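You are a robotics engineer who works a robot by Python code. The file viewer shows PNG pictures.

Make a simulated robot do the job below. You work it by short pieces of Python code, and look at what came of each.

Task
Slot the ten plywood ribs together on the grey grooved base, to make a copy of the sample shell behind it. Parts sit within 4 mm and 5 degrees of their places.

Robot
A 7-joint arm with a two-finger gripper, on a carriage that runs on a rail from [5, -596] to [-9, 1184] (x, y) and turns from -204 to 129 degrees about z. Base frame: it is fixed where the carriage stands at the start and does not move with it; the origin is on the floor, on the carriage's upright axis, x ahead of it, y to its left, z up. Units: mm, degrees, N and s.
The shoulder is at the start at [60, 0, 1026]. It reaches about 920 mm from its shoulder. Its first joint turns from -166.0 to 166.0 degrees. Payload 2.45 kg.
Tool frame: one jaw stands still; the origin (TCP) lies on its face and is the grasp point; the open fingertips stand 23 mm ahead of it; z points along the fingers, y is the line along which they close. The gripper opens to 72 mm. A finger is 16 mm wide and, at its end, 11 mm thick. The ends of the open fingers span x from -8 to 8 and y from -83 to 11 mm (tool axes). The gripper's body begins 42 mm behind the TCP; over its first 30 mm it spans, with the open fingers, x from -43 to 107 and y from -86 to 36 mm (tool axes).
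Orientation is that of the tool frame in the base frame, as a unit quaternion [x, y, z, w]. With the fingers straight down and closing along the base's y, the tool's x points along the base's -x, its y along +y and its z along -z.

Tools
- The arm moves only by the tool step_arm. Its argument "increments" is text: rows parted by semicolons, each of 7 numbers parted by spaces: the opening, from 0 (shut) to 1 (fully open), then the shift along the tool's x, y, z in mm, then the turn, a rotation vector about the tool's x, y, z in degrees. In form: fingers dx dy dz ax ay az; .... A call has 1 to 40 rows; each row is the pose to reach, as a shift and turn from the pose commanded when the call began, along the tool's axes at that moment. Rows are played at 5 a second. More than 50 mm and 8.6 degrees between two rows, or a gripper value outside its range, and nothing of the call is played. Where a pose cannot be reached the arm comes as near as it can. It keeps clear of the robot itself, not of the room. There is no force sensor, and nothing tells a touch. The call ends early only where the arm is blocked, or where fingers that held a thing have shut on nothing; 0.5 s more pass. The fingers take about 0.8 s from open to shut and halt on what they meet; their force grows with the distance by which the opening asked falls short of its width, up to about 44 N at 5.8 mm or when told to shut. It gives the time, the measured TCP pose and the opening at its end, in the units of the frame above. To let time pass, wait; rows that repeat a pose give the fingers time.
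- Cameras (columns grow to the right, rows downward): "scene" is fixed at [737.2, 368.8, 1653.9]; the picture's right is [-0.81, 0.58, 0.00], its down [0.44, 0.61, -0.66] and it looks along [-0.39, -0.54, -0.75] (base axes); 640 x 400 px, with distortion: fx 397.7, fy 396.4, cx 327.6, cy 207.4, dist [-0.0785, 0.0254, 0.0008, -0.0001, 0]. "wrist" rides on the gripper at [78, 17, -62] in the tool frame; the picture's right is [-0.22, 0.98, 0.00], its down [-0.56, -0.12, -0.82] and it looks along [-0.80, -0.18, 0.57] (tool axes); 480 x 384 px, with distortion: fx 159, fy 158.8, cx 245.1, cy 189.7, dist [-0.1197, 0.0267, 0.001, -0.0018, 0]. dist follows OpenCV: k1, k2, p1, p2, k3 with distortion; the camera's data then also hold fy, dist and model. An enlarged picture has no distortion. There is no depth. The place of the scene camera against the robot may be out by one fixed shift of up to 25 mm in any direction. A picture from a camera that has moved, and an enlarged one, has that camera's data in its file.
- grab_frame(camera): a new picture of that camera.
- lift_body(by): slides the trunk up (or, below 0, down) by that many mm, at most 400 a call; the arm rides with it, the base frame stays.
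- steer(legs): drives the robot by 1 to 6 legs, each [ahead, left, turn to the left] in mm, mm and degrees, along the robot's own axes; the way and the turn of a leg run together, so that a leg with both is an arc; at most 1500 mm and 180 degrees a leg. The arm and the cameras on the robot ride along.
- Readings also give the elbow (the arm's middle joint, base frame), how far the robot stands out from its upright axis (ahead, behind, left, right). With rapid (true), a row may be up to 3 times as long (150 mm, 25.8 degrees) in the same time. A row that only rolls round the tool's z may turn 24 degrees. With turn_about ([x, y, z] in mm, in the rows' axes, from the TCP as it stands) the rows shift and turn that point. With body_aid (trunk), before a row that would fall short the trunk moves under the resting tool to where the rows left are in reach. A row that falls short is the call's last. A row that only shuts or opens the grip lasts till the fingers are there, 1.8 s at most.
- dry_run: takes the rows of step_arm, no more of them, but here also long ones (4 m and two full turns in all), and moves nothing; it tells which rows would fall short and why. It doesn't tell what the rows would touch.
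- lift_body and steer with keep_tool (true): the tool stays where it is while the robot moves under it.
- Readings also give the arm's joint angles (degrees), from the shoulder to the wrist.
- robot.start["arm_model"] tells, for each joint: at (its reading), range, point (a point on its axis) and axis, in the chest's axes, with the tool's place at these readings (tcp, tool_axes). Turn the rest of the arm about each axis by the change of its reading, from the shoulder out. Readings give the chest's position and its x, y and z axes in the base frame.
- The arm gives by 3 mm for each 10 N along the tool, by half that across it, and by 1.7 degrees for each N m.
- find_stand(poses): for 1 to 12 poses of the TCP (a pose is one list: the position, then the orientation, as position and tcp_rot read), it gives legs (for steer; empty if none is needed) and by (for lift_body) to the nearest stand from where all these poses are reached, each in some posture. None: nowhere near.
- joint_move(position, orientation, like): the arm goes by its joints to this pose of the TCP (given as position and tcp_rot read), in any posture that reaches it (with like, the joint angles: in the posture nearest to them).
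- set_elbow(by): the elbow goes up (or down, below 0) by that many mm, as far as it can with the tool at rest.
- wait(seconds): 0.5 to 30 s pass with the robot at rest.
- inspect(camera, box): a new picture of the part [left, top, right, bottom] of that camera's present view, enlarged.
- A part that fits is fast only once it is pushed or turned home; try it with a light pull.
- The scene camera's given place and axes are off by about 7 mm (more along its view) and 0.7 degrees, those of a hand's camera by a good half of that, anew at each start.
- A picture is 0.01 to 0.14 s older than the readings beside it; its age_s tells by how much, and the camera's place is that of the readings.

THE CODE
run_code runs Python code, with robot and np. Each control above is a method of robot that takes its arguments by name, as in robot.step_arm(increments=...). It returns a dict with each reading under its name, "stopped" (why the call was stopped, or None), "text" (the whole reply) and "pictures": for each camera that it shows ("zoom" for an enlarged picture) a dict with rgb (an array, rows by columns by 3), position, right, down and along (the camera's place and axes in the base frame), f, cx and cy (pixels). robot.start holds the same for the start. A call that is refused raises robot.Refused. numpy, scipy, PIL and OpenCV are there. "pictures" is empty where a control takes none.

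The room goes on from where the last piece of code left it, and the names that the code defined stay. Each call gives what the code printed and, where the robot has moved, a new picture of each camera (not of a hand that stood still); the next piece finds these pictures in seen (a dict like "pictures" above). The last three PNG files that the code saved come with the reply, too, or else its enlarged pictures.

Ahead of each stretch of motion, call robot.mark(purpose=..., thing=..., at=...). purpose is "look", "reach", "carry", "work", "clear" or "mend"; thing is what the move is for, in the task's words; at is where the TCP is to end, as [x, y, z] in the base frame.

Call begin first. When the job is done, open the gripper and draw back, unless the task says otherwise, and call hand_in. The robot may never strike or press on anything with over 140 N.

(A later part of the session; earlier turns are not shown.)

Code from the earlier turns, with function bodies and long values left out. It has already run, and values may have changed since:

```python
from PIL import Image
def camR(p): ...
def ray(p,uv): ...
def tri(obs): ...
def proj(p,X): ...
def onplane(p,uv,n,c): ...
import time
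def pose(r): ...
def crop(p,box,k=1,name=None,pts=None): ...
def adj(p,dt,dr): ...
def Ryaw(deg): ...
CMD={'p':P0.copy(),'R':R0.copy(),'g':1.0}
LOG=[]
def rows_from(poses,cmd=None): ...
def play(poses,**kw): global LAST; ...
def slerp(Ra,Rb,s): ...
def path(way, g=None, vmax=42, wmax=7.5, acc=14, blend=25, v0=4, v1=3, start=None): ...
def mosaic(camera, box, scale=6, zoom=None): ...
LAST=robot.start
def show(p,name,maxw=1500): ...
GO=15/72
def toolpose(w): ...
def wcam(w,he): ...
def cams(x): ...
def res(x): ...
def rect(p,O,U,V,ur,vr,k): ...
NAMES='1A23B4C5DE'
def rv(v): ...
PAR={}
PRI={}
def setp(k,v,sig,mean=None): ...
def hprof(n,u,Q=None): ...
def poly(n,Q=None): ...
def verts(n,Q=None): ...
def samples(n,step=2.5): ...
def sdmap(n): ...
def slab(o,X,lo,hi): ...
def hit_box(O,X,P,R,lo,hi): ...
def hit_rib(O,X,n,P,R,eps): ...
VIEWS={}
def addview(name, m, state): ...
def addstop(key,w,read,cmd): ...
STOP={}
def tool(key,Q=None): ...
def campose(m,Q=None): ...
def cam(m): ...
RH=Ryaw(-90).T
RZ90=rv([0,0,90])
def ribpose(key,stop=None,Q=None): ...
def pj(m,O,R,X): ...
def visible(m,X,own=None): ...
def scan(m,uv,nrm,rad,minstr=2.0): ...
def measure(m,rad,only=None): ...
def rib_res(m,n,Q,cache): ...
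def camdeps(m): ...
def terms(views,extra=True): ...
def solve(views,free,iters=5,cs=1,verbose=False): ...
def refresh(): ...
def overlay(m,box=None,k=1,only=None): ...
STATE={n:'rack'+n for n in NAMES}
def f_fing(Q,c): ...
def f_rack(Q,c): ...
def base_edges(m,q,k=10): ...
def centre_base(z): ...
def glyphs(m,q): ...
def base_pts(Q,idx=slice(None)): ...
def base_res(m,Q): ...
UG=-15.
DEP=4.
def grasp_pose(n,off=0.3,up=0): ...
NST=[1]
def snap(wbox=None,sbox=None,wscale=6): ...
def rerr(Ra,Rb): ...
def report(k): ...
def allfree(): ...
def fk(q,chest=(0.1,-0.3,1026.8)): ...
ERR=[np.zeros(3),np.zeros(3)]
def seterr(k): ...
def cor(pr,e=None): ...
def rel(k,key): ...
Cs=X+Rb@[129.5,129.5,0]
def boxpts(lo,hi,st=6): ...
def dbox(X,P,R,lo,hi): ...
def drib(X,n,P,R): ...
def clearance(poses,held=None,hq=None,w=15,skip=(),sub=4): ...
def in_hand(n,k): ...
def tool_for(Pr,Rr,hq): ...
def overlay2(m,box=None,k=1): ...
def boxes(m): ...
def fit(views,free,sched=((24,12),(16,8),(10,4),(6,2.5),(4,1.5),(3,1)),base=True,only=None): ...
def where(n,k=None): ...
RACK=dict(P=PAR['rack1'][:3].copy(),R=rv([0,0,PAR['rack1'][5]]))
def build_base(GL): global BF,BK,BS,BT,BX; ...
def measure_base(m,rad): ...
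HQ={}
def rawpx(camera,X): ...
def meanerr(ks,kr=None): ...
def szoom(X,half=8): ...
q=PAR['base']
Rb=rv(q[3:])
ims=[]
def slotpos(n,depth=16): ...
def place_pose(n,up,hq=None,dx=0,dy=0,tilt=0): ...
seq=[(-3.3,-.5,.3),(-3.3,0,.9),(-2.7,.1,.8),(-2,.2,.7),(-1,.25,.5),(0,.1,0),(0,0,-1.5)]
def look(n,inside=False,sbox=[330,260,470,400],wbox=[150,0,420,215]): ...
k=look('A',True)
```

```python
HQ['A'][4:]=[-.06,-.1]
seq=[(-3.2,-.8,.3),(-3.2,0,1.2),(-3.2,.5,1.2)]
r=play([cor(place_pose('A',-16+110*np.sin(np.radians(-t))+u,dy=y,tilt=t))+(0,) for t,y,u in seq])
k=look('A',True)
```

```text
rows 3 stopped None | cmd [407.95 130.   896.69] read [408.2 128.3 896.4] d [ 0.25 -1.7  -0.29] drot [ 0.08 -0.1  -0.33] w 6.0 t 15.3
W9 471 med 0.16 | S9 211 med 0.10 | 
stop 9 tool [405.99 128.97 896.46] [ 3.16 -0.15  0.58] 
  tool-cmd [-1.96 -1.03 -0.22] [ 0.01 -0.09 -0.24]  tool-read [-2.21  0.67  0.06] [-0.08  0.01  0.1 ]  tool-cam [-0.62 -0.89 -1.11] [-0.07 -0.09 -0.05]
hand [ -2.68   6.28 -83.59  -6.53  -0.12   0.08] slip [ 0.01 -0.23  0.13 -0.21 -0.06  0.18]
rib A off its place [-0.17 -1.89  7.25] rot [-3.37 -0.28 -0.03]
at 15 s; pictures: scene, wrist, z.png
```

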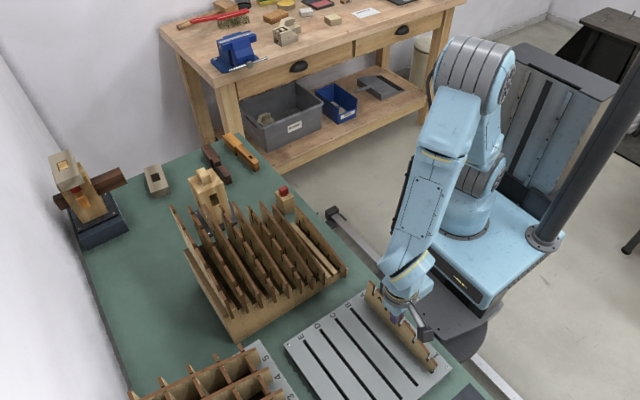

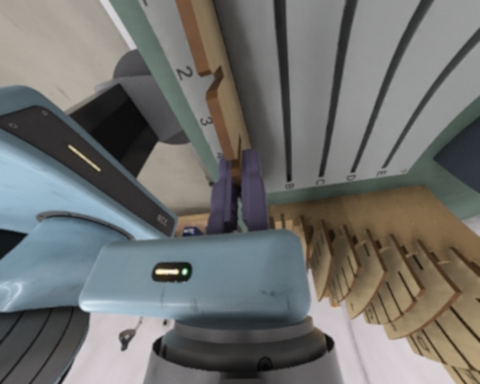

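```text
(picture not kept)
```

```python
def jac(q):
    P,R=fk(q);J=[]
    for j in range(7):
        d=np.zeros(7);d[j]=.01;P2,R2=fk(np.array(q)+d);J.append(np.r_[P2-P,rerr(R2,R)]/.01)
    return np.array(J).T
for c,r_ in LOG: print(r_['clock'],r_['joint angles'],r_['elbow'],r_['robot x, y, heading'],r_['chest position'],r_['chest axes'][2],r_['trunk travel left (down, up)'])
for kk,s in STOP.items():
    P,R=tool(kk);Pf,Rf=fk(s['joints'],s['chest']);J=jac(s['joints']);e=np.r_[P-s['cmd']['p'],rerr(R,s['cmd']['R'])]
    print(kk,'err',e,'tool-fk',P-Pf,'dq',np.linalg.pinv(J)@e,'read-tool',(s['read'][0]+s['cam'][0])/2-P)
print(jac(LAST['joint angles']))
print(LAST['text'])
```

```text
2.5 [36.4, 11.5, 2.1, 117.3, -16.5, 59.7, 0.1] [155.8, -69.7, 1416.9] [4.6, -1.8, -0.0] [0.3, -0.3, 1026.8] [0.0002, 0.0, 1.0] [-509.0, 81.0]
4.8 [21.4, 25.5, -3.7, 121.0, -7.5, 39.1, 51.9] [254.2, -78.0, 1374.6] [4.6, -1.8, -0.0] [0.1, -0.3, 1026.8] [0.0, 0.0, 1.0] [-509.0, 81.0]
6.3 [21.7, 30.3, -3.2, 122.9, -4.0, 31.0, 53.5] [279.8, -87.1, 1356.5] [4.6, -1.8, -0.0] [0.2, -0.3, 1026.8] [0.0001, 0.0, 1.0] [-509.0, 81.0]
7.2 [21.7, 30.3, -3.3, 122.9, -4.1, 31.1, 53.4] [279.8, -87.1, 1356.5] [4.6, -1.8, -0.0] [0.1, -0.3, 1026.8] [0.0, 0.0, 1.0] [-509.0, 81.0]
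10.2 [-20.3, 25.8, 0.3, 132.0, -7.2, 25.5, 103.6] [259.2, 70.7, 1375.2] [4.6, -1.8, -0.0] [0.2, -0.3, 1027.0] [0.0001, 0.0, 1.0] [-509.0, 81.0]
10.8 [-19.4, 26.2, 0.7, 131.5, -6.7, 26.0, 103.1] [259.8, 72.8, 1375.7] [4.6, -1.8, -0.0] [0.3, -0.3, 1027.0] [0.0002, 0.0, 1.0] [-509.0, 81.0]
11.9 [-20.1, 26.9, 0.1, 131.8, -6.8, 24.7, 103.7] [263.6, 74.1, 1370.6] [4.6, -1.8, -0.0] [0.1, -0.1, 1027.1] [0.0, 0.0001, 1.0] [-509.0, 81.0]
12.9 [-20.8, 27.8, -0.2, 131.9, -6.2, 23.3, 104.5] [265.2, 79.6, 1365.8] [4.6, -1.8, -0.0] [-0.3, 1.2, 1027.0] [-0.0006, 0.0004, 1.0] [-509.0, 81.0]
14.6 [-15.2, 27.8, 4.5, 132.7, -2.8, 21.2, 100.7] [272.9, 61.8, 1366.8] [4.6, -1.7, -0.0] [-0.5, 1.4, 1027.1] [-0.0009, 0.0006, 1.0] [-509.0, 81.0]
15.3 [-15.4, 27.5, 4.4, 132.7, -2.8, 21.7, 100.7] [274.0, 61.8, 1370.6] [4.6, -2.0, -0.0] [0.0, -1.3, 1026.6] [0.0, 0.0, 1.0] [-509.0, 81.0]
0 err [-0.56 -0.23 -0.74 -0.03 -0.01  0.02] tool-fk [-0.    0.33 -0.17] dq [ 0.05 -0.02 -0.03  0.16  0.08 -0.22 -0.01] read-tool [-0.04 -0.17 -0.16]
1 err [-0.78 -0.03 -0.    0.01  0.01 -0.11] tool-fk [-0.23  0.3  -0.09] dq [ 0.04 -0.07 -0.04  0.1   0.01 -0.02  0.04] read-tool [-0.17 -0.11  0.17]
2 err [-1.53 -1.06 -0.18 -0.04  0.25  0.14] tool-fk [-1.04  0.16 -0.34] dq [ 0.08 -0.   -0.09  0.06 -0.24  0.18 -0.2 ] read-tool [-0.62  0.4   0.45]
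3 err [-0.85 -0.01  0.21  0.09  0.12 -0.09] tool-fk [-0.54 -0.05 -0.17] dq [ 0.06 -0.05  0.    0.05 -0.01  0.17 -0.05] read-tool [-0.05 -0.55 -0.12]
4 err [-1.55  1.3  -0.3  -0.13  0.    0.11] tool-fk [-2.13 -0.09 -0.23] dq [-0.47 -0.02 -0.16  0.17 -0.11 -0.11  0.37] read-tool [ 0.89  0.2  -0.47]
5 err [-1.34  1.07  0.26 -0.01  0.26 -0.18] tool-fk [-2.27  0.44 -0.29] dq [-0.14 -0.05  0.05  0.01  0.08  0.32  0.13] read-tool [ 1.18 -0.16  0.4 ]
6 err [-1.56  0.63  0.79 -0.29  0.13 -0.05] tool-fk [-2.01  0.05 -0.18] dq [-0.57 -0.15 -0.35  0.08 -0.27  0.34  0.39] read-tool [ 1.58 -0.02  0.05]
7 err [-2.02  3.56  7.04 -0.29 -0.15 -0.18] tool-fk [-2.03 -0.98  0.26] dq [-1.26 -1.07 -0.58 -0.04 -0.47  1.25  0.74] read-tool [ 1.37 -0.03  0.73]
8 err [-2.02  3.75  7.71 -0.04 -0.23 -0.12] tool-fk [-1.8  -0.73  0.75] dq [-0.89 -1.24 -0.23  0.06 -0.19  1.07  0.5 ] read-tool [ 0.78 -0.12 -0.24]
9 err [-1.96 -1.03 -0.22  0.01 -0.09 -0.24] tool-fk [-1.35  0.75  0.39] dq [-0.   -0.15 -0.05  0.47  0.2  -0.48  0.24] read-tool [1.42 0.11 0.52]
[[ 2.26 -2.2  -2.29 -7.83 -0.29 -2.69 -0.  ]
 [-6.06 -0.61  6.39 -2.64  0.98 -0.54  0.  ]
 [ 0.   -6.44  0.26 -2.61  0.05 -0.03  0.  ]
 [ 0.   -0.27  0.45 -0.33  0.31 -0.17  0.  ]
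 [-0.    0.96  0.12  0.94  0.14  0.88  0.05]
 [-1.   -0.    0.89  0.04 -0.94 -0.45 -1.  ]]
clock: 15.3
position: [408.2, 128.3, 896.4]
tcp_rot: [0.704, 0.71, 0.021, -0.019]
gripper_width: 6.0
joint angles: [-15.4, 27.5, 4.4, 132.7, -2.8, 21.7, 100.7]
elbow: [274.0, 61.8, 1370.6]
joints allow a turn about the tool's z of: [210.0, -330.0]
trunk travel left (down, up): [-509.0, 81.0]
robot x, y, heading: [4.6, -2.0, -0.0]
stands out: [464.0, 228.0, 1395.0, 807.0]
chest position: [0.0, -1.3, 1026.6]
chest axes: [[1.0, -0.0004, 0.0], [0.0004, 1.0, 0.0], [0.0, 0.0, 1.0]]
at 15 s; pictures: none, as the robot has not moved
```

```python
LAST=robot.wait(seconds=1.0);print(LAST['chest position'],LAST['chest axes'],LAST['joint angles'],LAST['position'])
k=look('A',True)
```

```text
[0.1, -1.1, 1026.7] [[1.0, 0.0, -0.0001], [0.0, 1.0, 0.0], [0.0001, 0.0, 1.0]] [-15.5, 27.6, 4.3, 132.6, -2.8, 21.7, 100.8] [408.3, 128.8, 896.1]
W10 472 med 0.16 | S10 210 med 0.10 | 
stop 10 tool [406.14 129.65 896.11] [ 3.04 -0.07  0.58] 
  tool-cmd [-1.81 -0.35 -0.58] [-0.12 -0.01 -0.24]  tool-read [-2.16  0.85  0.01] [-0.04 -0.07  0.09]  tool-cam [-1.55 -0.74 -0.2 ] [-0.12 -0.1   0.04]
hand [ -2.7    6.28 -83.58  -6.54  -0.11   0.09] slip [-0.02  0.    0.01 -0.    0.01  0.  ]
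rib A off its place [-0.15 -1.39  6.89] rot [-3.5  -0.18 -0.03]
at 16 s; pictures: scene, wrist, z.png
```

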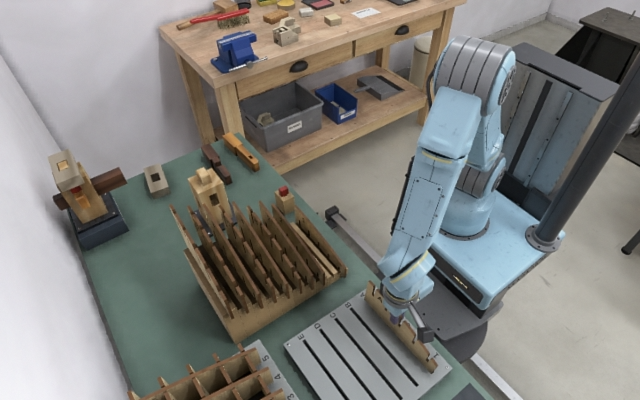

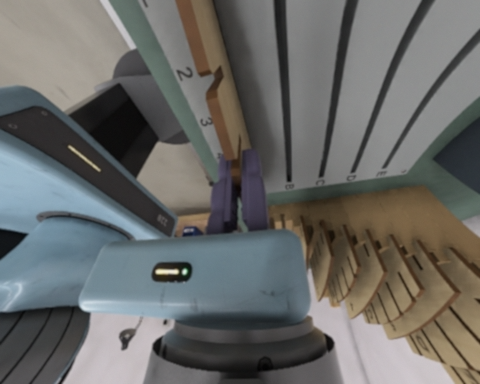

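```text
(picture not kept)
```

```python
r=play([(CMD['p']+[0,1.5,0],CMD['R'],0)]);print(r['chest position'])
k=look('A',True)
```

```text
rows 1 stopped None | cmd [407.95 131.5  896.69] read [406.9 129.3 894.2] d [-1.05 -2.2  -2.49] drot [ 0.   -0.18 -0.25] w 6.0 t 16.6
[0.1, -1.2, 1026.7]
W11 472 med 0.16 | S11 210 med 0.09 | 
stop 11 tool [406.06 129.69 896.02] [ 3.05 -0.12  0.59] 
  tool-cmd [-1.89 -1.81 -0.66] [-0.1  -0.06 -0.23]  tool-read [-0.84  0.39  1.82] [-0.11  0.12  0.03]  tool-cam [-1.58 -0.9  -0.17] [-0.1  -0.1   0.05]
hand [ -2.68   6.34 -83.6   -6.5   -0.12   0.07] slip [ 0.02  0.06 -0.02  0.04 -0.01 -0.02]
rib A off its place [-0.15 -1.26  6.79] rot [-3.44 -0.24 -0.04]
at 17 s; pictures: scene, wrist, z.png
```

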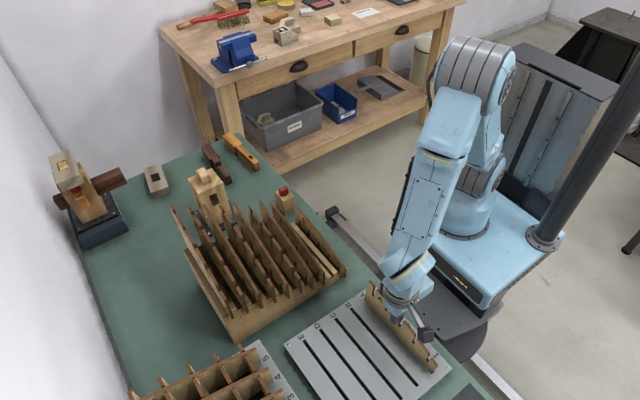

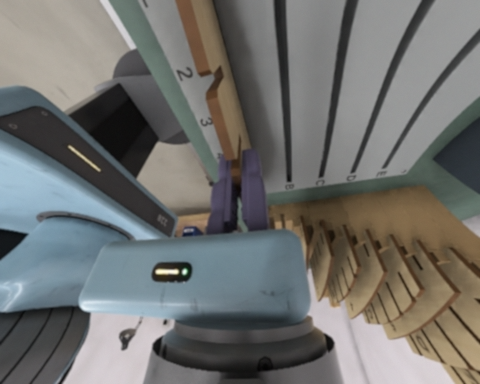

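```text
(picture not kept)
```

```python
print(LAST['joint angles'])
r=play([(CMD['p']+[0,.7,0.2],CMD['R'],0),(CMD['p']+[0,1.3,0.4],CMD['R'],0)]);print(r['chest position'],r['chest axes'],r['joint angles'])
k=look('A',True)
```

```text
[-15.6, 27.6, 4.3, 132.6, -2.8, 21.6, 100.8]
rows 2 stopped None | cmd [407.95 132.8  897.09] read [408.6 131.4 896.4] d [ 0.65 -1.4  -0.69] drot [-0.48 -0.02 -0.17] w 6.0 t 17.2
[0.1, -1.2, 1026.7] [[1.0, -0.0001, -0.0001], [0.0001, 1.0, 0.0], [0.0001, 0.0, 1.0]] [-16.5, 27.5, 3.7, 132.4, -3.2, 22.1, 101.3]
W12 472 med 0.15 | S12 212 med 0.10 | 
stop 12 tool [406.09 131.24 896.63] [ 2.7  -0.07  0.58] 
  tool-cmd [-1.86 -1.56 -0.46] [-0.46 -0.01 -0.24]  tool-read [-2.51 -0.16  0.23] [ 0.03  0.02 -0.07]  tool-cam [-1.85 -0.36 -0.89] [-0.06 -0.08 -0.06]
hand [ -2.68   6.27 -83.55  -6.55  -0.12   0.08] slip [-0.   -0.07  0.05 -0.06  0.    0.01]
rib A off its place [-0.18 -0.3   7.38] rot [-3.85 -0.19 -0.03]
at 17 s; pictures: scene, wrist, z.png
```

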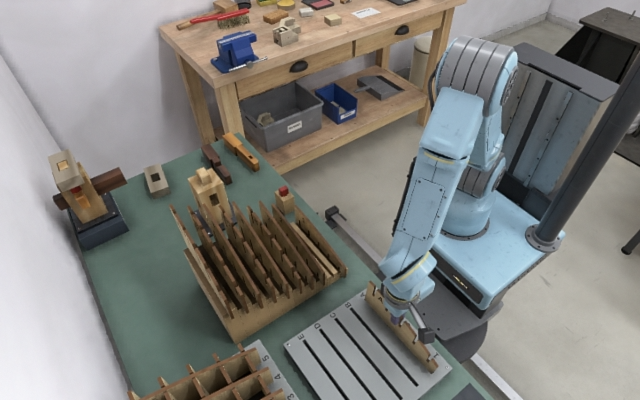

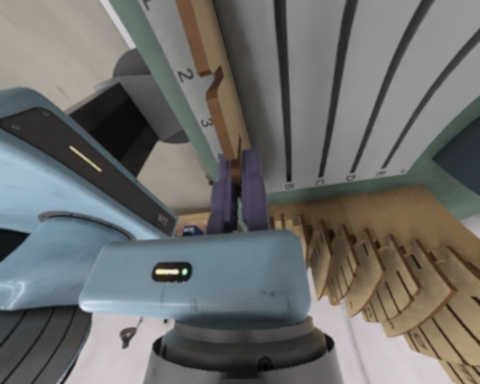

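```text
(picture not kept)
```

```python
robot.mark(purpose='work',thing='rib A',at=[float(v) for v in CMD['p']+[0,-4.6,-9]])
r=play([(CMD['p']+[0,dy,dz],CMD['R'],0) for dy,dz in((-1,-1.5),(-2.2,-3.8),(-3.6,-6.3),(-4.6,-8.3),(-4.6,-9.8))]);print(r['chest position'],r['chest axes'],r['joint angles'])
HQ['A'][1]+=4.2;HQ['A'][3]+=3.85
k=look('A',True)
```

```text
rows 5 stopped None | cmd [407.95 128.2  887.29] read [407.9 127.2 888.9] d [-0.05 -1.    1.61] drot [ 0.73 -0.09 -0.17] w 6.0 t 18.4
[-0.1, -1.3, 1026.8] [[1.0, 0.0, 0.0001], [0.0, 1.0, 0.0002], [-0.0001, -0.0002, 1.0]] [-13.7, 28.6, 5.6, 133.1, -1.6, 19.7, 99.8]
W13 463 med 0.16 | S13 219 med 0.11 | 
stop 13 tool [406.2  127.25 888.88] [ 3.9  -0.11  0.67] 
  tool-cmd [-1.75 -0.96  1.59] [ 0.74 -0.05 -0.15]  tool-read [-1.7   0.05 -0.02] [0.01 0.05 0.02]  tool-cam [-1.46 -1.43 -0.5 ] [-0.12 -0.09  0.03]
hand [ -2.69   9.21 -83.2   -4.16  -0.12   0.03] slip [-0.01 -1.25  0.35 -1.46 -0.   -0.05]
rib A off its place [-0.05  0.35  0.4 ] rot [-0.27 -0.25 -0.  ]
at 18 s; pictures: scene, wrist, z.png
```

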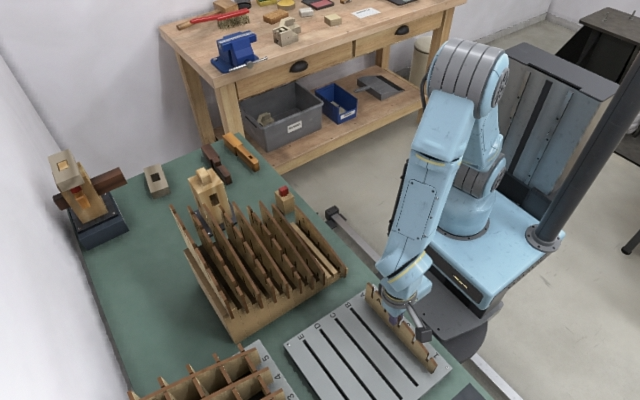

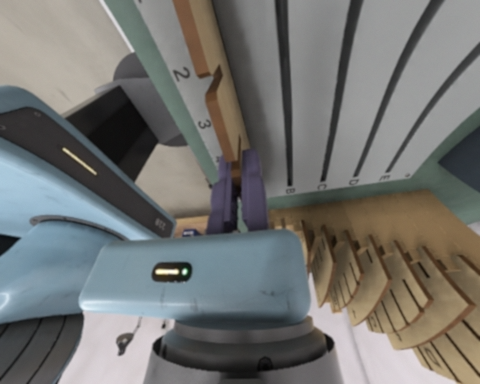

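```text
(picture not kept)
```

```python
def globalfit():
    global RACK,Rb,Cs
    old=PAR['base'].copy()
    for m in VIEWS.values():
        m.pop('fl',None)
        if m['cam']=='scene' and m['name']!='S0':
            m.pop('bmeas',None);m['meas']={n:v for n,v in m['meas'].items() if not m['state'][n].startswith('rack')}
    sd=solve(list(VIEWS),allfree(),3,1)
    RACK=dict(P=PAR['rack1'][:3].copy(),R=rv([0,0,PAR['rack1'][5]]));refresh();Rb=rv(PAR['base'][3:])
    dR=Rb@rv(old[3:]).T;Cs=PAR['base'][:3]+dR@(Cs-old[:3])
    for n in NAMES: PAR['set'+n+'s'][:3]=PAR['base'][:3]+dR@(PAR['set'+n+'s'][:3]-old[:3])
    for kk in['G','scene','he','base','rack1','rack5']:print(kk,PAR[kk],sd[kk])
t=time.time();globalfit();print(time.time()-t)
for kk,s in STOP.items():
    P,R=tool(kk);print(kk,'err',P-s['cmd']['p']-(np.array(s['chest'])-[.1,-.3,1026.8]),rerr(R,s['cmd']['R']),'read-tool',(s['read'][0]+s['cam'][0])/2-P)
print([PAR[k] for k in PAR if k.startswith('handA')])
ERR[0]=np.array([-.8,-.3,0]);ERR[1]=np.array([0,.12,0])
p0,R0_=CMD['p'].copy(),CMD['R'].copy();pe,Re=cor(grasp_pose('B',3,38))
PL=path([(p0+[3,0,6],R0_),(p0+[4,-3,60],R0_),(np.array([470,-20,1030]),Re),(pe+[0,0,30],Re),(pe,Re)],g=GO,blend=[3,25,60,25],acc=14)
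clearance(PL,skip='A')
```

```text
G [220.    43.99   6.01   6.58   2.45   3.66   7.7    0.03   2.5    3.5 ] [0.01 0.01 0.01 0.01 0.02 0.09 0.09 0.11 1.   1.  ]
scene [ 7.05 -5.41  8.5  -0.85  0.01  0.07] [0.5  0.63 0.52 0.03 0.02 0.05]
he [ 5.03  2.11 -3.71 -0.45 -0.07  0.56] [0.27 0.15 0.4  0.03 0.03 0.05]
base [492.78 142.78 822.2    0.01  -0.01   0.56] [0.24 0.42 0.45 0.02 0.02 0.05]
rack1 [ 405.68 -158.13  808.36    0.      0.01    0.56] [0.27 0.31 0.43 0.02 0.03 0.06]
rack5 [ 629.51 -155.9   899.33   -0.     -0.      0.51] [0.28 0.36 0.44 0.02 0.03 0.06]
0.685640811920166
0 err [-0.65  0.23 -0.64] [-0.04  0.03  0.02] read-tool [-0.15 -0.63 -0.26]
1 err [-0.58  0.11  0.08] [ 0.03  0.03 -0.12] read-tool [-0.56 -0.24  0.09]
2 err [-1.08 -1.12 -0.07] [0.   0.26 0.14] read-tool [-1.07  0.47  0.35]
3 err [-0.49 -0.07  0.3 ] [ 0.12  0.13 -0.09] read-tool [-0.5  -0.48 -0.21]
4 err [-0.49  1.35 -0.42] [-0.09  0.01  0.1 ] read-tool [-0.27  0.14 -0.55]
5 err [-0.39  1.12  0.14] [ 0.03  0.27 -0.18] read-tool [ 0.04 -0.2   0.32]
6 err [-0.41  0.48  0.59] [-0.25  0.14 -0.05] read-tool [ 0.43 -0.07 -0.04]
7 err [-0.46  2.11  6.93] [-0.25 -0.14 -0.18] read-tool [ 0.21 -0.08  0.64]
8 err [-0.26  2.1   7.5 ] [ 0.   -0.22 -0.12] read-tool [-0.38 -0.17 -0.33]
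9 err [-0.7   0.02  0.06] [ 0.04 -0.08 -0.24] read-tool [0.26 0.06 0.44]
10 err [-0.65  0.5  -0.39] [-0.09 -0.   -0.24] read-tool [ 0.69 -0.1   0.01]
11 err [-0.73 -0.86 -0.48] [-0.07 -0.05 -0.23] read-tool [ 0.05  0.21 -0.92]
12 err [-0.7  -0.61 -0.27] [-0.42 -0.   -0.24] read-tool [1.02 0.21 0.24]
13 err [-0.39  0.1   1.68] [ 0.78 -0.04 -0.16] read-tool [0.42 0.64 0.17]
[array([ -2.64,  13.69, -83.41,  -0.1 ,  -0.08,  -0.23]), array([ -2.7 ,  13.65, -83.51,  -0.11,  -0.04,  -0.24]), array([ -2.67,  13.53, -83.51,  -0.2 ,  -0.07,  -0.24]), array([ -2.63,  10.19, -83.8 ,  -3.16,  -0.15,  -0.12]), array([ -2.67,  13.57, -83.41,  -0.07,  -0.07,  -0.1 ]), array([ -2.67,   6.61, -83.73,  -6.37,  -0.13,  -0.16]), array([ -2.66,   6.39, -83.6 ,  -6.57,  -0.12,  -0.04]), array([ -2.68,   6.39, -83.59,  -6.58,  -0.11,  -0.04]), array([ -2.66,   6.45, -83.61,  -6.53,  -0.13,  -0.06]), array([ -2.66,   6.38, -83.56,  -6.59,  -0.12,  -0.05]), array([ -2.67,   9.33, -83.2 ,  -4.2 ,  -0.12,  -0.1 ])]
[411 128 897] fing 44(base) body 107(base)
[411 127 920] fing 57(base) body 120(base)
[417 114 952] fing 83(base) body 146(base)
[429  81 972] fing 112(base) body 169(B)
[443  48 991] fing 131(base) body 145(3)
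[ 456   15 1009] fing 118(B) body 131(B)
[ 471  -20 1022] fing 93(B) body 127(B)
[ 487  -57 1028] fing 74(B) body 116(C)
[ 504  -93 1028] fing 57(B) body 96(C)
[ 521 -130 1028] fing 42(4) body 78(C)
[ 536 -161 1024] fing 23(4) body 63(C)
[ 540 -171 1006] fing 8(4) body 45(C)
[ 541 -172  997] fing 8(4) body 37(C)
at 18 s; pictures: none, as the robot has not moved
```

```python
HAND0=[-2.66,-.07,-.2]
def grasp_pose(n,off=0.0,up=0):
    P,R=ribpose('rack'+n);R=rv([0,0,PAR['rack'+n][5]])
    return P+R@np.array([3+off,UG,hprof(n,UG)-DEP+up]),R@rv([0,HAND0[1],HAND0[2]]).T@RH.T
def setrib(n):
    q=PAR['base'];setp('set'+n,np.r_[q[:3]+rv(q[3:])@slotpos(n),0,0,q[5]],[1,1,2,1,1,.5]);STATE[n]='set'+n
def descend_way(n,top=70): return [cor(grasp_pose(n,3,top)),cor(grasp_pose(n,2.5,14)),cor(grasp_pose(n,0,0))]
p0=CMD['p']+[0,-.5,-1.2];R0_=CMD['R'].copy()
r=play([(p0,R0_,0)])
robot.mark(purpose='clear',thing='rib A',at=[float(v) for v in p0])
r=play([(p0,R0_,GO)]);setrib('A')
robot.mark(purpose='reach',thing='rib B',at=[float(v) for v in grasp_pose('B')[0]])
w=descend_way('B');Re=w[0][1]
PL=path([(p0+[3,0,6],R0_),(p0+[4,-3,60],R0_),(np.array([470,-20,1030]),Re)]+w,g=GO,blend=[3,25,60,22,6],acc=9,v1=2)
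r=play(PL);print(r['chest position'])
def lookrack(n):
    k,vs=snap([150,0,400,240]);fit(vs,['st'+k]);report(k);rel(k,'rack'+n);print('aim z',hprof(n,UG)-DEP)
    Image.fromarray(np.zeros((8,8,3),np.uint8)).save('z.png');return k
k=lookrack('B')
def lookset(names,box=[300,270,470,400]):
    s=mosaic('scene',box);s['stop']=str(NST[0]);nm='Sx%d'%len(VIEWS)
    for n in names:
        key='set%s_%d'%(n,len(VIEWS));setp(key,PAR[STATE[n]],[.3,.3,2,1,1,.2] if n.isalpha() else [2,2,2,1,1,.5],PRI['set'+n][0]);STATE[n]=key
    addview(nm,s,STATE);fit([nm],[STATE[n] for n in names])
    for n in names: where(n)
    return VIEWS.pop(nm)
s=lookset('A')
```

```text
rows 1 stopped None | cmd [407.95 127.7  886.09] read [408.1 127.1 888.4] d [ 0.15 -0.6   2.31] drot [ 0.65 -0.01 -0.17] w 6.0 t 18.8
rows 1 stopped None | cmd [407.95 127.7  886.09] read [407.7 128.5 885.1] d [-0.25  0.8  -0.99] drot [ 0.08 -0.1  -0.09] w 14.6 t 19.5
rows 15 stopped None | cmd [ 537.56 -171.55  958.61] read [ 536.8 -172.4  956.5] d [-0.76 -0.85 -2.11] drot [ 0.24 -0.03  0.15] w 14.6 t 23.0
[0.0, -1.1, 1026.4]
W14 573 med 0.28 | 
stop 14 tool [ 535.67 -171.96  957.61] [ 0.42 -0.08  0.9 ] 
  tool-cmd [-1.88 -0.41 -1.  ] [ 0.42 -0.03  0.16]  tool-read [-1.13  0.44  1.11] [0.17 0.   0.01]  tool-cam [1.28 0.4  0.5 ] [ 0.05 -0.11  0.  ]
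TCP in rib frame [  1.91 -15.1   97.26] rot [ 0.41 -0.09  0.36]
aim z 98.26372676205648
Sx27 370 med 0.08 | 
rib A off its place [-0.02  0.2  -0.21] rot [-0.14  0.08  0.03]
at 23 s; pictures: scene, wrist, z.png
```

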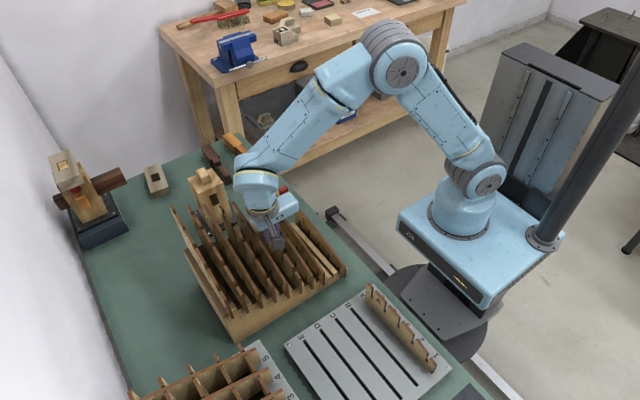

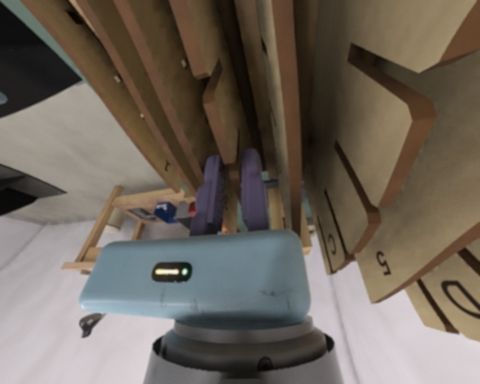

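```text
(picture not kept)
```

```python
VIEWS['W'+k]['meas'].pop('B');solve(['W'+k],['st'+k]);rel(k,'rackB')
TILT=-2.0;DY0=-2.5
def hover_pose(n): return place_pose(n,3.5+110*np.sin(np.radians(-TILT)),dy=DY0,tilt=TILT)
HQ['B']=in_hand('B',k);print(HQ['B'])
ERR[0]=np.array([-.8,0,-.5]);ERR[1]=np.array([0.1,.05,0])
p0=CMD['p']+[.6,0,0];R0_=CMD['R'].copy();pe,Re=cor(hover_pose('B'))
PL=path([(p0+[0,0,55],R0_),(p0+[-4,120,60],R0_),(pe+[4,-15,75],Re),(pe+[0,0,30],Re),(pe,Re)],g=0,blend=[28,60,40,15],acc=10,v1=2)
clearance(PL,'B',HQ['B'],6)
```

```text
TCP in rib frame [  1.91 -15.1   97.26] rot [ 0.41 -0.09  0.36]
[ -2.66  14.41 -97.37  -0.41  -0.07  -0.2 ]
[ 538 -172  967] fing 11(4) body 10(4) rib -13(rack)
[ 538 -172  985] fing 11(4) body 21(4) rib -2(rack)
[ 538 -162 1009] fing 11(4) body 34(C) rib 13(rack)
[ 537 -126 1016] fing 14(4) body 53(C) rib 25(4)
[ 534  -86 1017] fing 27(4) body 65(C) rib 24(3)
[ 526  -46 1016] fing 42(4) body 76(C) rib 16(3)
[ 513   -7 1014] fing 59(4) body 92(C) rib 3(3)
[ 496   29 1011] fing 91(4) body 111(C) rib -3(3)
[ 479   66 1007] fing 97(A) body 138(4) rib 6(3)
[ 462  102 1000] fing 84(A) body 136(A) rib 32(3)
[454 122 975] fing 60(A) body 114(A) rib 39(A)
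[453 128 950] fing 39(A) body 92(A) rib 26(base)
[453 128 934] fing 28(A) body 78(A) rib 10(base)
[453 128 928] fing 25(A) body 72(A) rib 3(base)
at 23 s; pictures: none, as the robot has not moved
```

```python
def clearance(poses,held=None,hq=None,w=15,skip=(),sub=3,quiet=False,start=None):
    parts={'fing':np.vstack([boxpts((-8,0,-42),(8,15,23),5),boxpts((-8,-w-15,-42),(8,-w,23),5)]),
           'body':np.vstack([boxpts((-21,-86,-80),(21,36,-42),8),boxpts((-43,-25,-80),(0,25,-42),8),boxpts((62,0,-90),(107,36,-48),8),boxpts((-48,-48,-230),(48,48,-80),16)])}
    if held:
        V=verts(held);I,J,t=samples(held,4);X=np.vstack([V,V[I]+(V[J]-V[I])*t[:,None]]);q=HQ[held] if hq is None else hq
        parts['rib']=(X@rv(q[3:]).T+q[:3])@RH.T
    B=[('rack',RACK['P'],RACK['R'],(32*i-16,-100,-15),(32*i+16,100,13*i+15)) for i in range(10)]
    B+=[('base',PAR['base'][:3],Rb,(-130,-130,-30),(130,130,0)),('plinth',Cs,Rb,(-134,-134,-110),(134,134,0))]
    obs=[(n,n)+ribpose(k) for n,k in STATE.items() if n!=held and n not in skip]+[('smp'+n,n)+ribpose('set'+n+'s') for n in NAMES]
    st=start or CMD;prev=(st['p'],st['R']);rows=[]
    for p,R,g in poses:
        best={}
        for pn,L in parts.items():
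            X=np.vstack([L@slerp(prev[1],R,s).T+prev[0]+(p-prev[0])*s+ERR[0] for s in np.arange(1,sub+1)/sub])
            c=[(dbox(X,*b[1:]).min(),b[0]) for b in B]
            for o in obs:
                near=dbox(X,o[2],o[3],(-3,-110,0),(3,110,152))<45
                if near.any(): c.append((drib(X[near],*o[1:]).min(),o[0]))
            best[pn]=min(c)
        prev=(p,R);rows.append(best)
        if not quiet: print('%s '%np.round(p).astype(int)+' '.join('%s %.0f(%s)'%(k,min(v[0],45),v[1]) for k,v in best.items()))
    return rows
def carry_letter(p0,R0_,pe,Re,h,y1,h2,dy2=-15,dx2=4):
    return path([(p0+[0,0,h],R0_),(p0+[-4,y1,h+5],R0_),(pe+[dx2,dy2,h2],Re),(pe+[0,0,30],Re),(pe,Re)],g=0,blend=[min(45,h-25),60,40,15],acc=10,v1=2)
for h,y1,h2 in((55,190,75),(40,200,70),(85,120,105),(70,160,90)):
    PL=carry_letter(p0,R0_,pe,Re,h,y1,h2);rows=clearance(PL,'B',w=6,quiet=True)
    print(h,y1,h2,len(PL),[round(r_['rib'][0]) for r_ in rows])
```

```text
55 190 75 14 [-12, -1, 14, 25, 26, 25, 20, 7, 8, 33, 40, 26, 10, 3]
40 200 70 14 [-12, -1, 13, 18, 19, 20, 22, 8, 2, 32, 40, 25, 10, 3]
85 120 105 15 [-12, 0, 15, 25, 25, 21, 18, 18, 26, 42, 45, 39, 26, 10, 3]
70 160 90 15 [-13, -1, 14, 25, 26, 25, 19, 13, 15, 27, 44, 39, 25, 10, 3]
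at 23 s; pictures: none, as the robot has not moved
```

```python
r=play([(p0,R0_,0)])
assert 2<r['gripper_width']<8
robot.mark(purpose='carry',thing='rib B',at=[float(v) for v in place_pose('B',-16)[0]])
r=play(carry_letter(p0,R0_,pe,Re,85,125,105));print(r['chest position'])
k=look('B',sbox=[310,265,460,400])
print('aim',DY0,16+3.5+110*np.sin(np.radians(-TILT)),TILT)
```

```text
rows 1 stopped None | cmd [ 538.16 -171.55  958.61] read [ 536.9 -171.6  956.8] d [-1.26 -0.05 -1.81] drot [0.08 0.13 0.06] w 5.8 t 23.8
rows 15 stopped None | cmd [452.53 128.16 927.75] read [452.  127.9 925.7] d [-0.53 -0.26 -2.05] drot [ 0.14  0.07 -0.11] w 5.8 t 27.1
[0.1, -1.1, 1026.7]
W15 704 med 0.17 | S15 348 med 0.14 | 
stop 15 tool [451.89 128.34 926.58] [-1.45  0.17  0.67] 
  tool-cmd [-0.65  0.18 -1.17] [ 0.22  0.16 -0.09]  tool-read [-0.11  0.44  0.88] [0.09 0.09 0.02]  tool-cam [ 0.43  0.55 -1.14] [-0.05 -0.12 -0.03]
hand [ -2.74  14.19 -96.92   0.04  -0.04  -0.  ] slip [-0.08 -0.22  0.44  0.45  0.03  0.2 ]
rib B off its place [-0.1  -2.31 23.15] rot [-1.42  0.14  0.11]
aim -2.5 23.338944637275105 -2.0
at 27 s; pictures: scene, wrist, z.png
```

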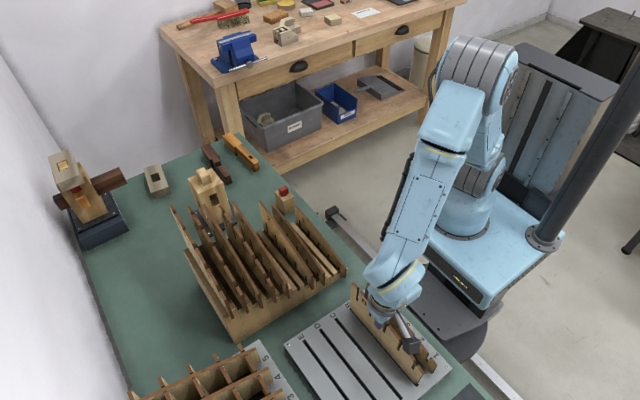

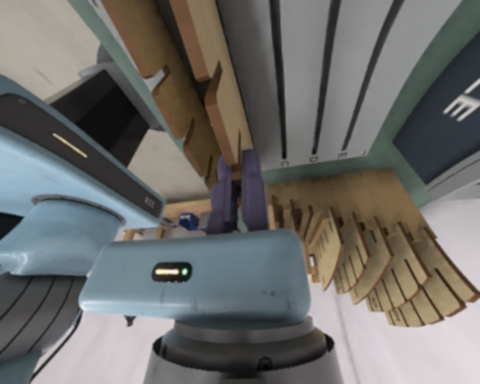

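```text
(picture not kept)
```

```python
def corner_pose(n,c,dy,t): return cor(place_pose(n,c+110*np.sin(np.radians(-t)),dy=dy,tilt=t))+(0,)
seterr(k);ERR[0][2]=-.6;ERR[1][0]=0
r=play([corner_pose('B',*a) for a in((2,-2.3,-2),(-1,-2,-2.2),(-4,-1,-2.2),(-6,.8,-2.2),(-7,2.4,-2.2))]);print(r['chest position'])
k=look('B',True,sbox=[310,265,460,400])
```

```text
rows 5 stopped None | cmd [452.3  134.19 917.41] read [453.5 133.6 916.9] d [ 1.2  -0.59 -0.51] drot [-0.2   0.14 -0.16] w 5.8 t 28.4
[-0.1, -1.4, 1026.7]
W16 605 med 0.16 | S16 246 med 0.12 | 
stop 16 tool [451.98 132.74 917.16] [-2.37  0.07  0.54] 
  tool-cmd [-0.33 -1.44 -0.25] [-0.14  0.21 -0.1 ]  tool-read [-1.52 -0.86  0.26] [0.06 0.07 0.06]  tool-cam [ 0.04 -0.2   0.06] [ 0.05 -0.1  -0.11]
hand [ -2.77  14.   -97.19  -0.01  -0.07   0.09] slip [-0.03 -0.19 -0.27 -0.05 -0.03  0.09]
rib B off its place [ 0.19  0.33 13.28] rot [-2.39  0.03  0.08]
at 28 s; pictures: scene, wrist, z.png
```

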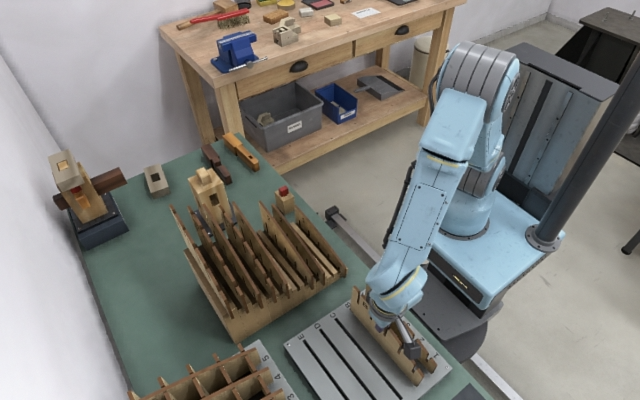

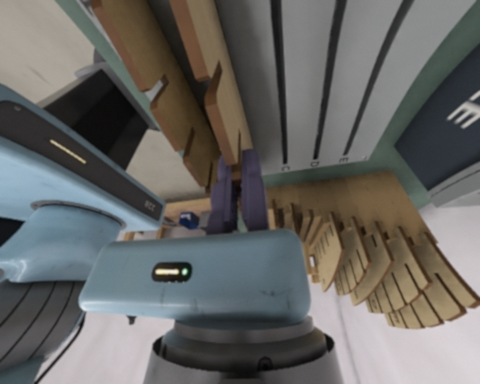

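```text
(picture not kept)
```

```python
robot.mark(purpose='work',thing='rib B',at=[float(v) for v in place_pose('B',-16)[0]])
r=play([corner_pose('B',*a) for a in((-8,2.1,-1.8),(-10,1.7,-1.1),(-12.5,1.1,-.4),(-15.5,.8,0),(-17.5,.6,0))]);print(r['chest position'])
k=look('B',True,sbox=[310,265,460,400])
```

```text
rows 5 stopped None | cmd [452.42 128.76 902.48] read [451.8 130.2 903.2] d [-0.62  1.44  0.72] drot [-0.02 -0.39 -0.07] w 5.8 t 29.7
[-0.1, -1.1, 1026.8]
W17 494 med 0.16 | S17 239 med 0.17 | 
stop 17 tool [451.03 128.66 903.51] [-0.03 -0.32  0.47] 
  tool-cmd [-1.38 -0.1   1.04] [-0.05 -0.22 -0.09]  tool-read [-0.77 -1.54  0.31] [-0.03  0.17 -0.02]  tool-cam [-0.29 -0.32 -1.24] [-0.09 -0.08 -0.16]
hand [ -2.75  13.98 -97.25  -0.02  -0.09   0.09] slip [ 0.02 -0.02 -0.06 -0.   -0.02 -0.  ]
rib B off its place [-0.08  0.21  0.05] rot [-0.06 -0.4  -0.  ]
at 30 s; pictures: scene, wrist, z.png
```

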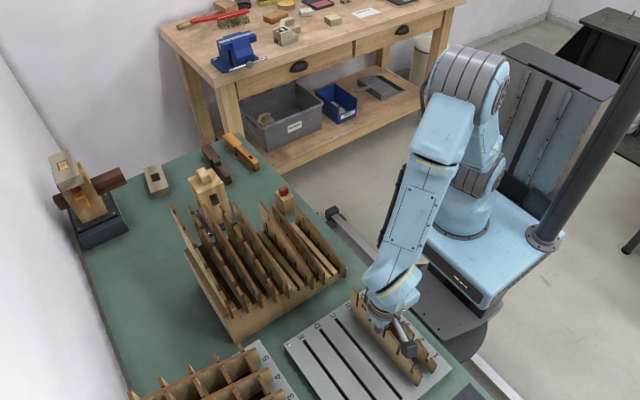

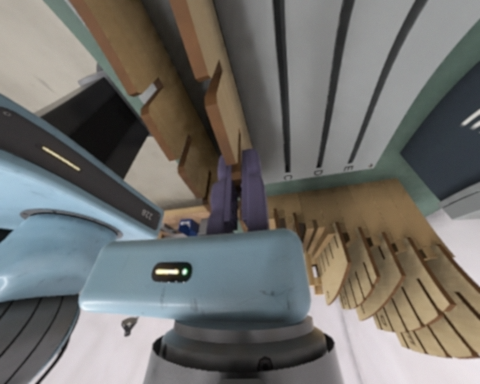

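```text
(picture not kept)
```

```python
def plan_next(prev,n,dz=0):
    p0,R0_=CMD['p'].copy(),CMD['R'].copy();ty=R0_[:,1]
    w=descend_way(n);pt,Re=w[0]
    a=p0+4*ty+[0,0,55];mid=(a+pt)/2;mid[2]=max(pt[2],a[2])+dz-(0.15*(pt[2]-a[2]) if pt[2]>a[2] else 0)
    return path([(p0+3*ty+[0,0,6],R0_),(a,R0_),(mid,slerp(R0_,Re,.5))]+w,g=GO,blend=[3,25,70,22,6],acc=9,v1=2)
def go_next(prev,n,PL):
    robot.mark(purpose='clear',thing='rib '+prev,at=[float(v) for v in CMD['p']])
    play([(CMD['p'],CMD['R'],GO)]);setrib(prev)
    robot.mark(purpose='reach',thing='rib '+n,at=[float(v) for v in grasp_pose(n)[0]])
    r=play(PL);print(r['chest position'])
    k=lookrack(n);VIEWS['W'+k]['meas'].pop(n,None);return k
def minclear(PL,**kw):
    rows=clearance(PL,quiet=True,**kw);o={pn:[round(min(r_[pn][0],45)) for r_ in rows] for pn in rows[0]};print(o);return o
ERR[0]=np.array([-1.5,-.3,-.7]);ERR[1]=np.array([0.2,.05,0]);setrib('B')
PL=plan_next('B','C');o=minclear(PL,skip='BC');o2=minclear(PL)
assert min(o['fing'])>=6 and min(o['body'])>=6 and min(o2['fing'][3:-4])>=6
k=go_next('B','C',PL)
s=lookset('AB')
```

```text
{'fing': [14, 16, 23, 43, 45, 45, 45, 45, 45, 45, 45, 33, 9, 8, 3, 2], 'body': [45, 45, 45, 45, 45, 45, 45, 45, 45, 45, 45, 45, 42, 25, 21, 15]}
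{'fing': [0, 2, 3, 22, 40, 45, 45, 45, 45, 45, 45, 33, 9, 3, 1, 0], 'body': [32, 42, 45, 45, 45, 45, 45, 45, 45, 45, 45, 45, 42, 25, 21, 15]}
Traceback (most recent call last):
  File "code45", line 17, in <module>
    assert min(o['fing'])>=6 and min(o['body'])>=6 and min(o2['fing'][3:-4])>=6
           ^^^^^^^^^^^^^^^^^^^^^^^^^^^^^^^^^^^^^^^^^^^^^^^^^^^^^^^^^^^^^^^^^^^^
AssertionError
at 30 s; pictures: none, as the robot has not moved
```

```python
def clearance(poses,held=None,hq=None,w=14,skip=(),sub=3,quiet=False,start=None):
    parts={'fing':np.vstack([boxpts((-8,0,-42),(8,15,0),5),boxpts((-8,-w-15,-42),(8,-w,0),5),boxpts((-8,0,0),(8,11.5,23),5),boxpts((-8,-w-11.5,0),(8,-w,23),5)]),
           'body':np.vstack([boxpts((-21,-86,-80),(21,36,-42),8),boxpts((-43,-25,-80),(0,25,-42),8),boxpts((62,0,-90),(107,36,-48),8),boxpts((-48,-48,-230),(48,48,-80),16)])}
    if held:
        V=verts(held);I,J,t=samples(held,4);X=np.vstack([V,V[I]+(V[J]-V[I])*t[:,None]]);q=HQ[held] if hq is None else hq
        parts['rib']=(X@rv(q[3:]).T+q[:3])@RH.T
    B=[('rack',RACK['P'],RACK['R'],(32*i-16,-100,-15),(32*i+16,100,13*i+15)) for i in range(10)]
    B+=[('base',PAR['base'][:3],Rb,(-130,-130,-30),(130,130,0)),('plinth',Cs,Rb,(-134,-134,-110),(134,134,4))]
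    obs=[(n,n)+ribpose(k) for n,k in STATE.items() if n!=held and n not in skip]+[('smp'+n,n)+ribpose('set'+n+'s') for n in NAMES]
    st=start or CMD;prev=(st['p'],st['R']);rows=[]
    for p,R,g in poses:
        best={}
        for pn,L in parts.items():
            X=np.vstack([L@slerp(prev[1],R,s).T+prev[0]+(p-prev[0])*s+ERR[0] for s in np.arange(1,sub+1)/sub])
            c=[(dbox(X,*b[1:]).min(),b[0]) for b in B]
            for o in obs:
                near=dbox(X,o[2],o[3],(-3,-110,0),(3,110,152))<45
                if near.any(): c.append((drib(X[near],*o[1:]).min(),o[0]))
            best[pn]=min(c)
        prev=(p,R);rows.append(best)
        if not quiet: print('%s '%np.round(p).astype(int)+' '.join('%s %.0f(%s)'%(k,min(v[0],45),v[1]) for k,v in best.items()))
    return rows
GO=14/72
PL=plan_next('B','C');o=minclear(PL,skip='BC');o2=minclear(PL)
assert min(o['fing'])>=6 and min(o['body'])>=6 and min(o2['fing'][3:-4])>=6
k=go_next('B','C',PL)
s=lookset('AB')
HAND0=[-2.72,-.07,-.05]
def prep_letter(n,k,cands):
    global p0,R0_,pe,Re
    HQ[n]=in_hand(n,k);P,R=tool(k);Pr,Rr=ribpose('rack'+n);gap=(Rr.T@(P-Pr))[0]-2.8
    p0=CMD['p']-[np.clip(gap*.7,-1.5,1.5) if abs(gap)>.5 else 0,0,0];R0_=CMD['R'].copy()
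    ERR[0]=np.array([-.7,0.1,-1]);ERR[1]=np.array([0.2,.12,-.05]);pe,Re=cor(hover_pose(n));print('gap',gap)
    for c in cands: print(c,end=' ');minclear(carry_letter(p0,R0_,pe,Re,*c),held=n,w=6)
prep_letter('C',k,[(85,125,125),(90,125,135),(75,160,120),(45,215,85,-5,25)])
```

```text
{'fing': [18, 20, 26, 45, 45, 45, 45, 45, 45, 45, 45, 34, 12, 9, 7, 6], 'body': [45, 45, 45, 45, 45, 45, 45, 45, 45, 45, 45, 45, 42, 25, 21, 15]}
{'fing': [0, 2, 3, 22, 40, 45, 45, 45, 45, 45, 45, 34, 12, 3, 1, 0], 'body': [32, 42, 45, 45, 45, 45, 45, 45, 45, 45, 45, 45, 42, 25, 21, 15]}
rows 1 stopped None | cmd [452.42 128.76 902.48] read [452.6 128.  903.2] d [ 0.18 -0.76  0.72] drot [ 0.06  0.02 -0.15] w 14.0 t 30.5
rows 16 stopped None | cmd [ 602.2  -170.91  998.14] read [ 602.8 -172.8  995.8] d [ 0.6  -1.89 -2.34] drot [ 0.28 -0.1  -0.32] w 14.0 t 34.1
[0.1, -1.1, 1026.2]
W18 751 med 0.23 | 
stop 18 tool [ 602.71 -171.16  996.97] [ 0.14 -0.12  0.49] 
  tool-cmd [ 0.51 -0.25 -1.17] [ 0.34 -0.14 -0.23]  tool-read [-0.09  1.64  1.17] [ 0.06 -0.04  0.09]  tool-cam [-0.14  0.75 -1.1 ] [-0.03 -0.13 -0.14]
TCP in rib frame [  5.01 -14.96 110.64] rot [ 0.13 -0.12 -0.03]
aim z 111.10419573157118
Sx34 776 med 0.09 | 
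rib A off its place [-0.03  0.2  -0.26] rot [-0.12  0.07  0.03]
rib B off its place [0.05 0.05 0.01] rot [-0.04  0.01  0.  ]
gap 2.207186248928383
(85, 125, 125) {'fing': [10, 10, 14, 29, 45, 45, 45, 45, 45, 45, 45, 45, 45, 40, 30, 28], 'body': [18, 24, 38, 45, 45, 45, 45, 45, 45, 45, 45, 45, 45, 45, 45, 45], 'rib': [-13, -1, 15, 25, 24, 21, 12, 10, 18, 36, 45, 40, 39, 25, 10, 3]}
(90, 125, 135) {'fing': [10, 10, 14, 31, 45, 45, 45, 45, 45, 45, 45, 45, 45, 40, 30, 28], 'body': [18, 24, 39, 45, 45, 45, 45, 45, 45, 45, 45, 45, 45, 45, 45, 45], 'rib': [-13, -1, 15, 25, 24, 21, 15, 15, 26, 44, 45, 40, 39, 26, 10, 3]}
(75, 160, 120) {'fing': [10, 10, 14, 27, 45, 45, 45, 45, 45, 45, 45, 45, 45, 39, 30, 28], 'body': [17, 24, 37, 45, 45, 45, 45, 45, 45, 45, 45, 45, 45, 45, 45, 45], 'rib': [-13, -1, 14, 25, 24, 24, 18, 11, 14, 28, 45, 40, 39, 25, 9, 3]}
(45, 215, 85, -5, 25) {'fing': [10, 11, 15, 20, 32, 45, 45, 45, 45, 45, 45, 45, 39, 30, 28], 'body': [17, 24, 36, 45, 45, 45, 45, 45, 45, 45, 45, 45, 45, 45, 45], 'rib': [-13, -2, 14, 22, 23, 24, 24, 16, 9, 27, 45, 45, 25, 9, 3]}
at 34 s; pictures: scene, wrist, z.png
```

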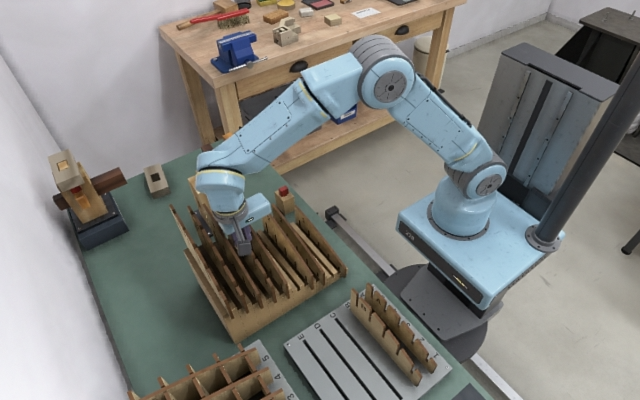

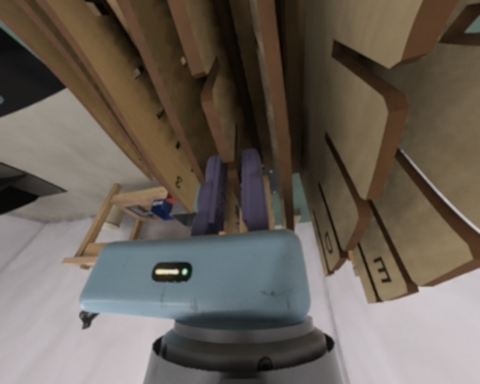

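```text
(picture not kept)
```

```python
p0[0]-=.5
r=play([(p0,R0_,0)])
assert 2<r['gripper_width']<8
robot.mark(purpose='carry',thing='rib C',at=[float(v) for v in place_pose('C',-16)[0]])
r=play(carry_letter(p0,R0_,pe,Re,92,130,135));print(r['chest position'])
SB=[290,265,450,400]
k=look('C',sbox=SB)
```

```text
rows 1 stopped None | cmd [ 600.2  -170.91  998.14] read [ 601.1 -171.3  997.7] d [ 0.9  -0.39 -0.44] drot [-0.13  0.3  -0.24] w 6.0 t 34.8
rows 16 stopped None | cmd [496.46 129.1  941.61] read [496.3 129.2 941.4] d [-0.16  0.1  -0.21] drot [0.11 0.07 0.24] w 6.0 t 38.4
[0.1, -1.1, 1026.2]
W19 819 med 0.17 | S19 351 med 0.14 | 
stop 19 tool [495.91 129.04 941.99] [-1.92 -0.03  0.76] 
  tool-cmd [-0.56 -0.06  0.38] [0.13 0.04 0.11]  tool-read [-0.39 -0.16  0.59] [ 0.02 -0.03 -0.13]  tool-cam [-0.17  0.08 -0.5 ] [-0.07 -0.1  -0.14]
hand [  -2.78   15.28 -110.74    0.2    -0.09    0.09] slip [-0.06  0.58 -0.09  0.33 -0.02  0.14]
rib C off its place [ 0.19 -2.22 24.59] rot [-1.73 -0.1   0.29]
at 38 s; pictures: scene, wrist, z.png
```

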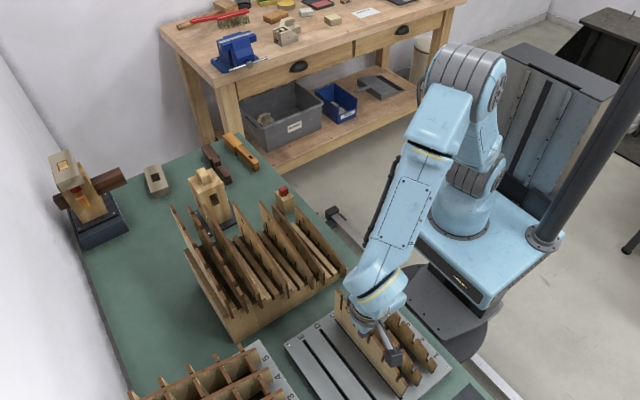

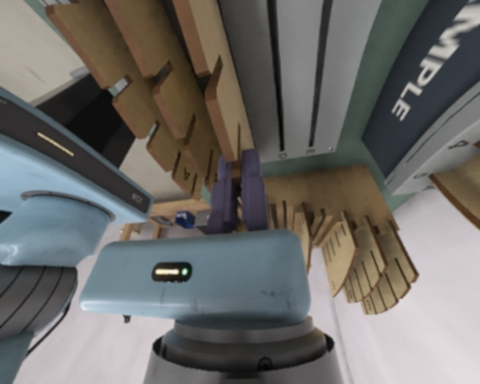

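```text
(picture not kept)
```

```python
def insert_letter(n,k,sbox):
    seterr(k);ERR[0]=np.array([ERR[0][0]+.1,0.1,-.5]);ERR[1]=np.array([0,ERR[1][1]+.03,(ERR[1][2]-.2)/3])
    r=play([corner_pose(n,*a) for a in((2,-2.3,-2),(-1,-2,-2.2),(-4,-1,-2.2),(-6,.8,-2.2),(-7,2.4,-2.2))]);print(r['chest position'])
    k=look(n,True,sbox=sbox);d,a=where(n,k)
    assert abs(d[0])<.6 and -.25<d[1]<.8 and d[2]+110*np.sin(np.radians(a[0]))<10.5,'not entered as planned'
    return press_letter(n,sbox)
def press_letter(n,sbox):
    robot.mark(purpose='work',thing='rib '+n,at=[float(v) for v in place_pose(n,-16)[0]])
    r=play([corner_pose(n,*a) for a in((-8,2.1,-1.8),(-10,1.7,-1.1),(-12.5,1.1,-.4),(-15.5,.8,0),(-17.8,.6,0))]);print(r['chest position'])
    return look(n,True,sbox=sbox)
k=insert_letter('C',k,SB)
```

```text
rows 5 stopped None | cmd [496.24 134.45 931.2 ] read [496.  132.5 931.7] d [-0.24 -1.95  0.5 ] drot [-0.61  0.24 -0.34] w 6.0 t 39.7
[0.0, -1.4, 1026.2]
W20 709 med 0.17 | S20 271 med 0.18 | 
stop 20 tool [495.67 133.3  932.21] [-2.85  0.16  0.19] 
  tool-cmd [-0.58 -1.15  1.01] [-0.46  0.16 -0.31]  tool-read [-0.33  0.8   0.51] [ 0.15 -0.08  0.03]  tool-cam [-0.17  0.31 -0.41] [ 0.04 -0.2  -0.03]
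hand [  -2.76   15.2  -110.73    0.16   -0.1     0.09] slip [ 0.02 -0.08  0.02 -0.03 -0.    0.01]
rib C off its place [-0.23  0.2  14.67] rot [-2.69  0.09 -0.27]
rib C off its place [-0.23  0.2  14.67] rot [-2.69  0.09 -0.27]
rows 5 stopped None | cmd [496.28 128.4  915.66] read [495.5 127.5 916. ] d [-0.78 -0.9   0.34] drot [-0.01 -0.17 -0.01] w 6.0 t 40.9
[-0.1, -1.2, 1026.2]
W21 594 med 0.15 | S21 229 med 0.13 | 
stop 21 tool [495.12 128.46 917.18] [-0.28 -0.18  0.45] 
  tool-cmd [-1.16  0.06  1.51] [-0.13 -0.19 -0.04]  tool-read [-0.38  0.96  1.18] [-0.12 -0.02 -0.04]  tool-cam [ 0.56 -0.97 -1.  ] [ 0.01 -0.11 -0.05]
hand [  -2.76   15.15 -110.68    0.12   -0.1     0.08] slip [-0.   -0.05  0.05 -0.04  0.   -0.01]
rib C off its place [-0.19  0.26  0.21] rot [-0.17 -0.27 -0.02]
at 41 s; pictures: scene, wrist, z.png
```

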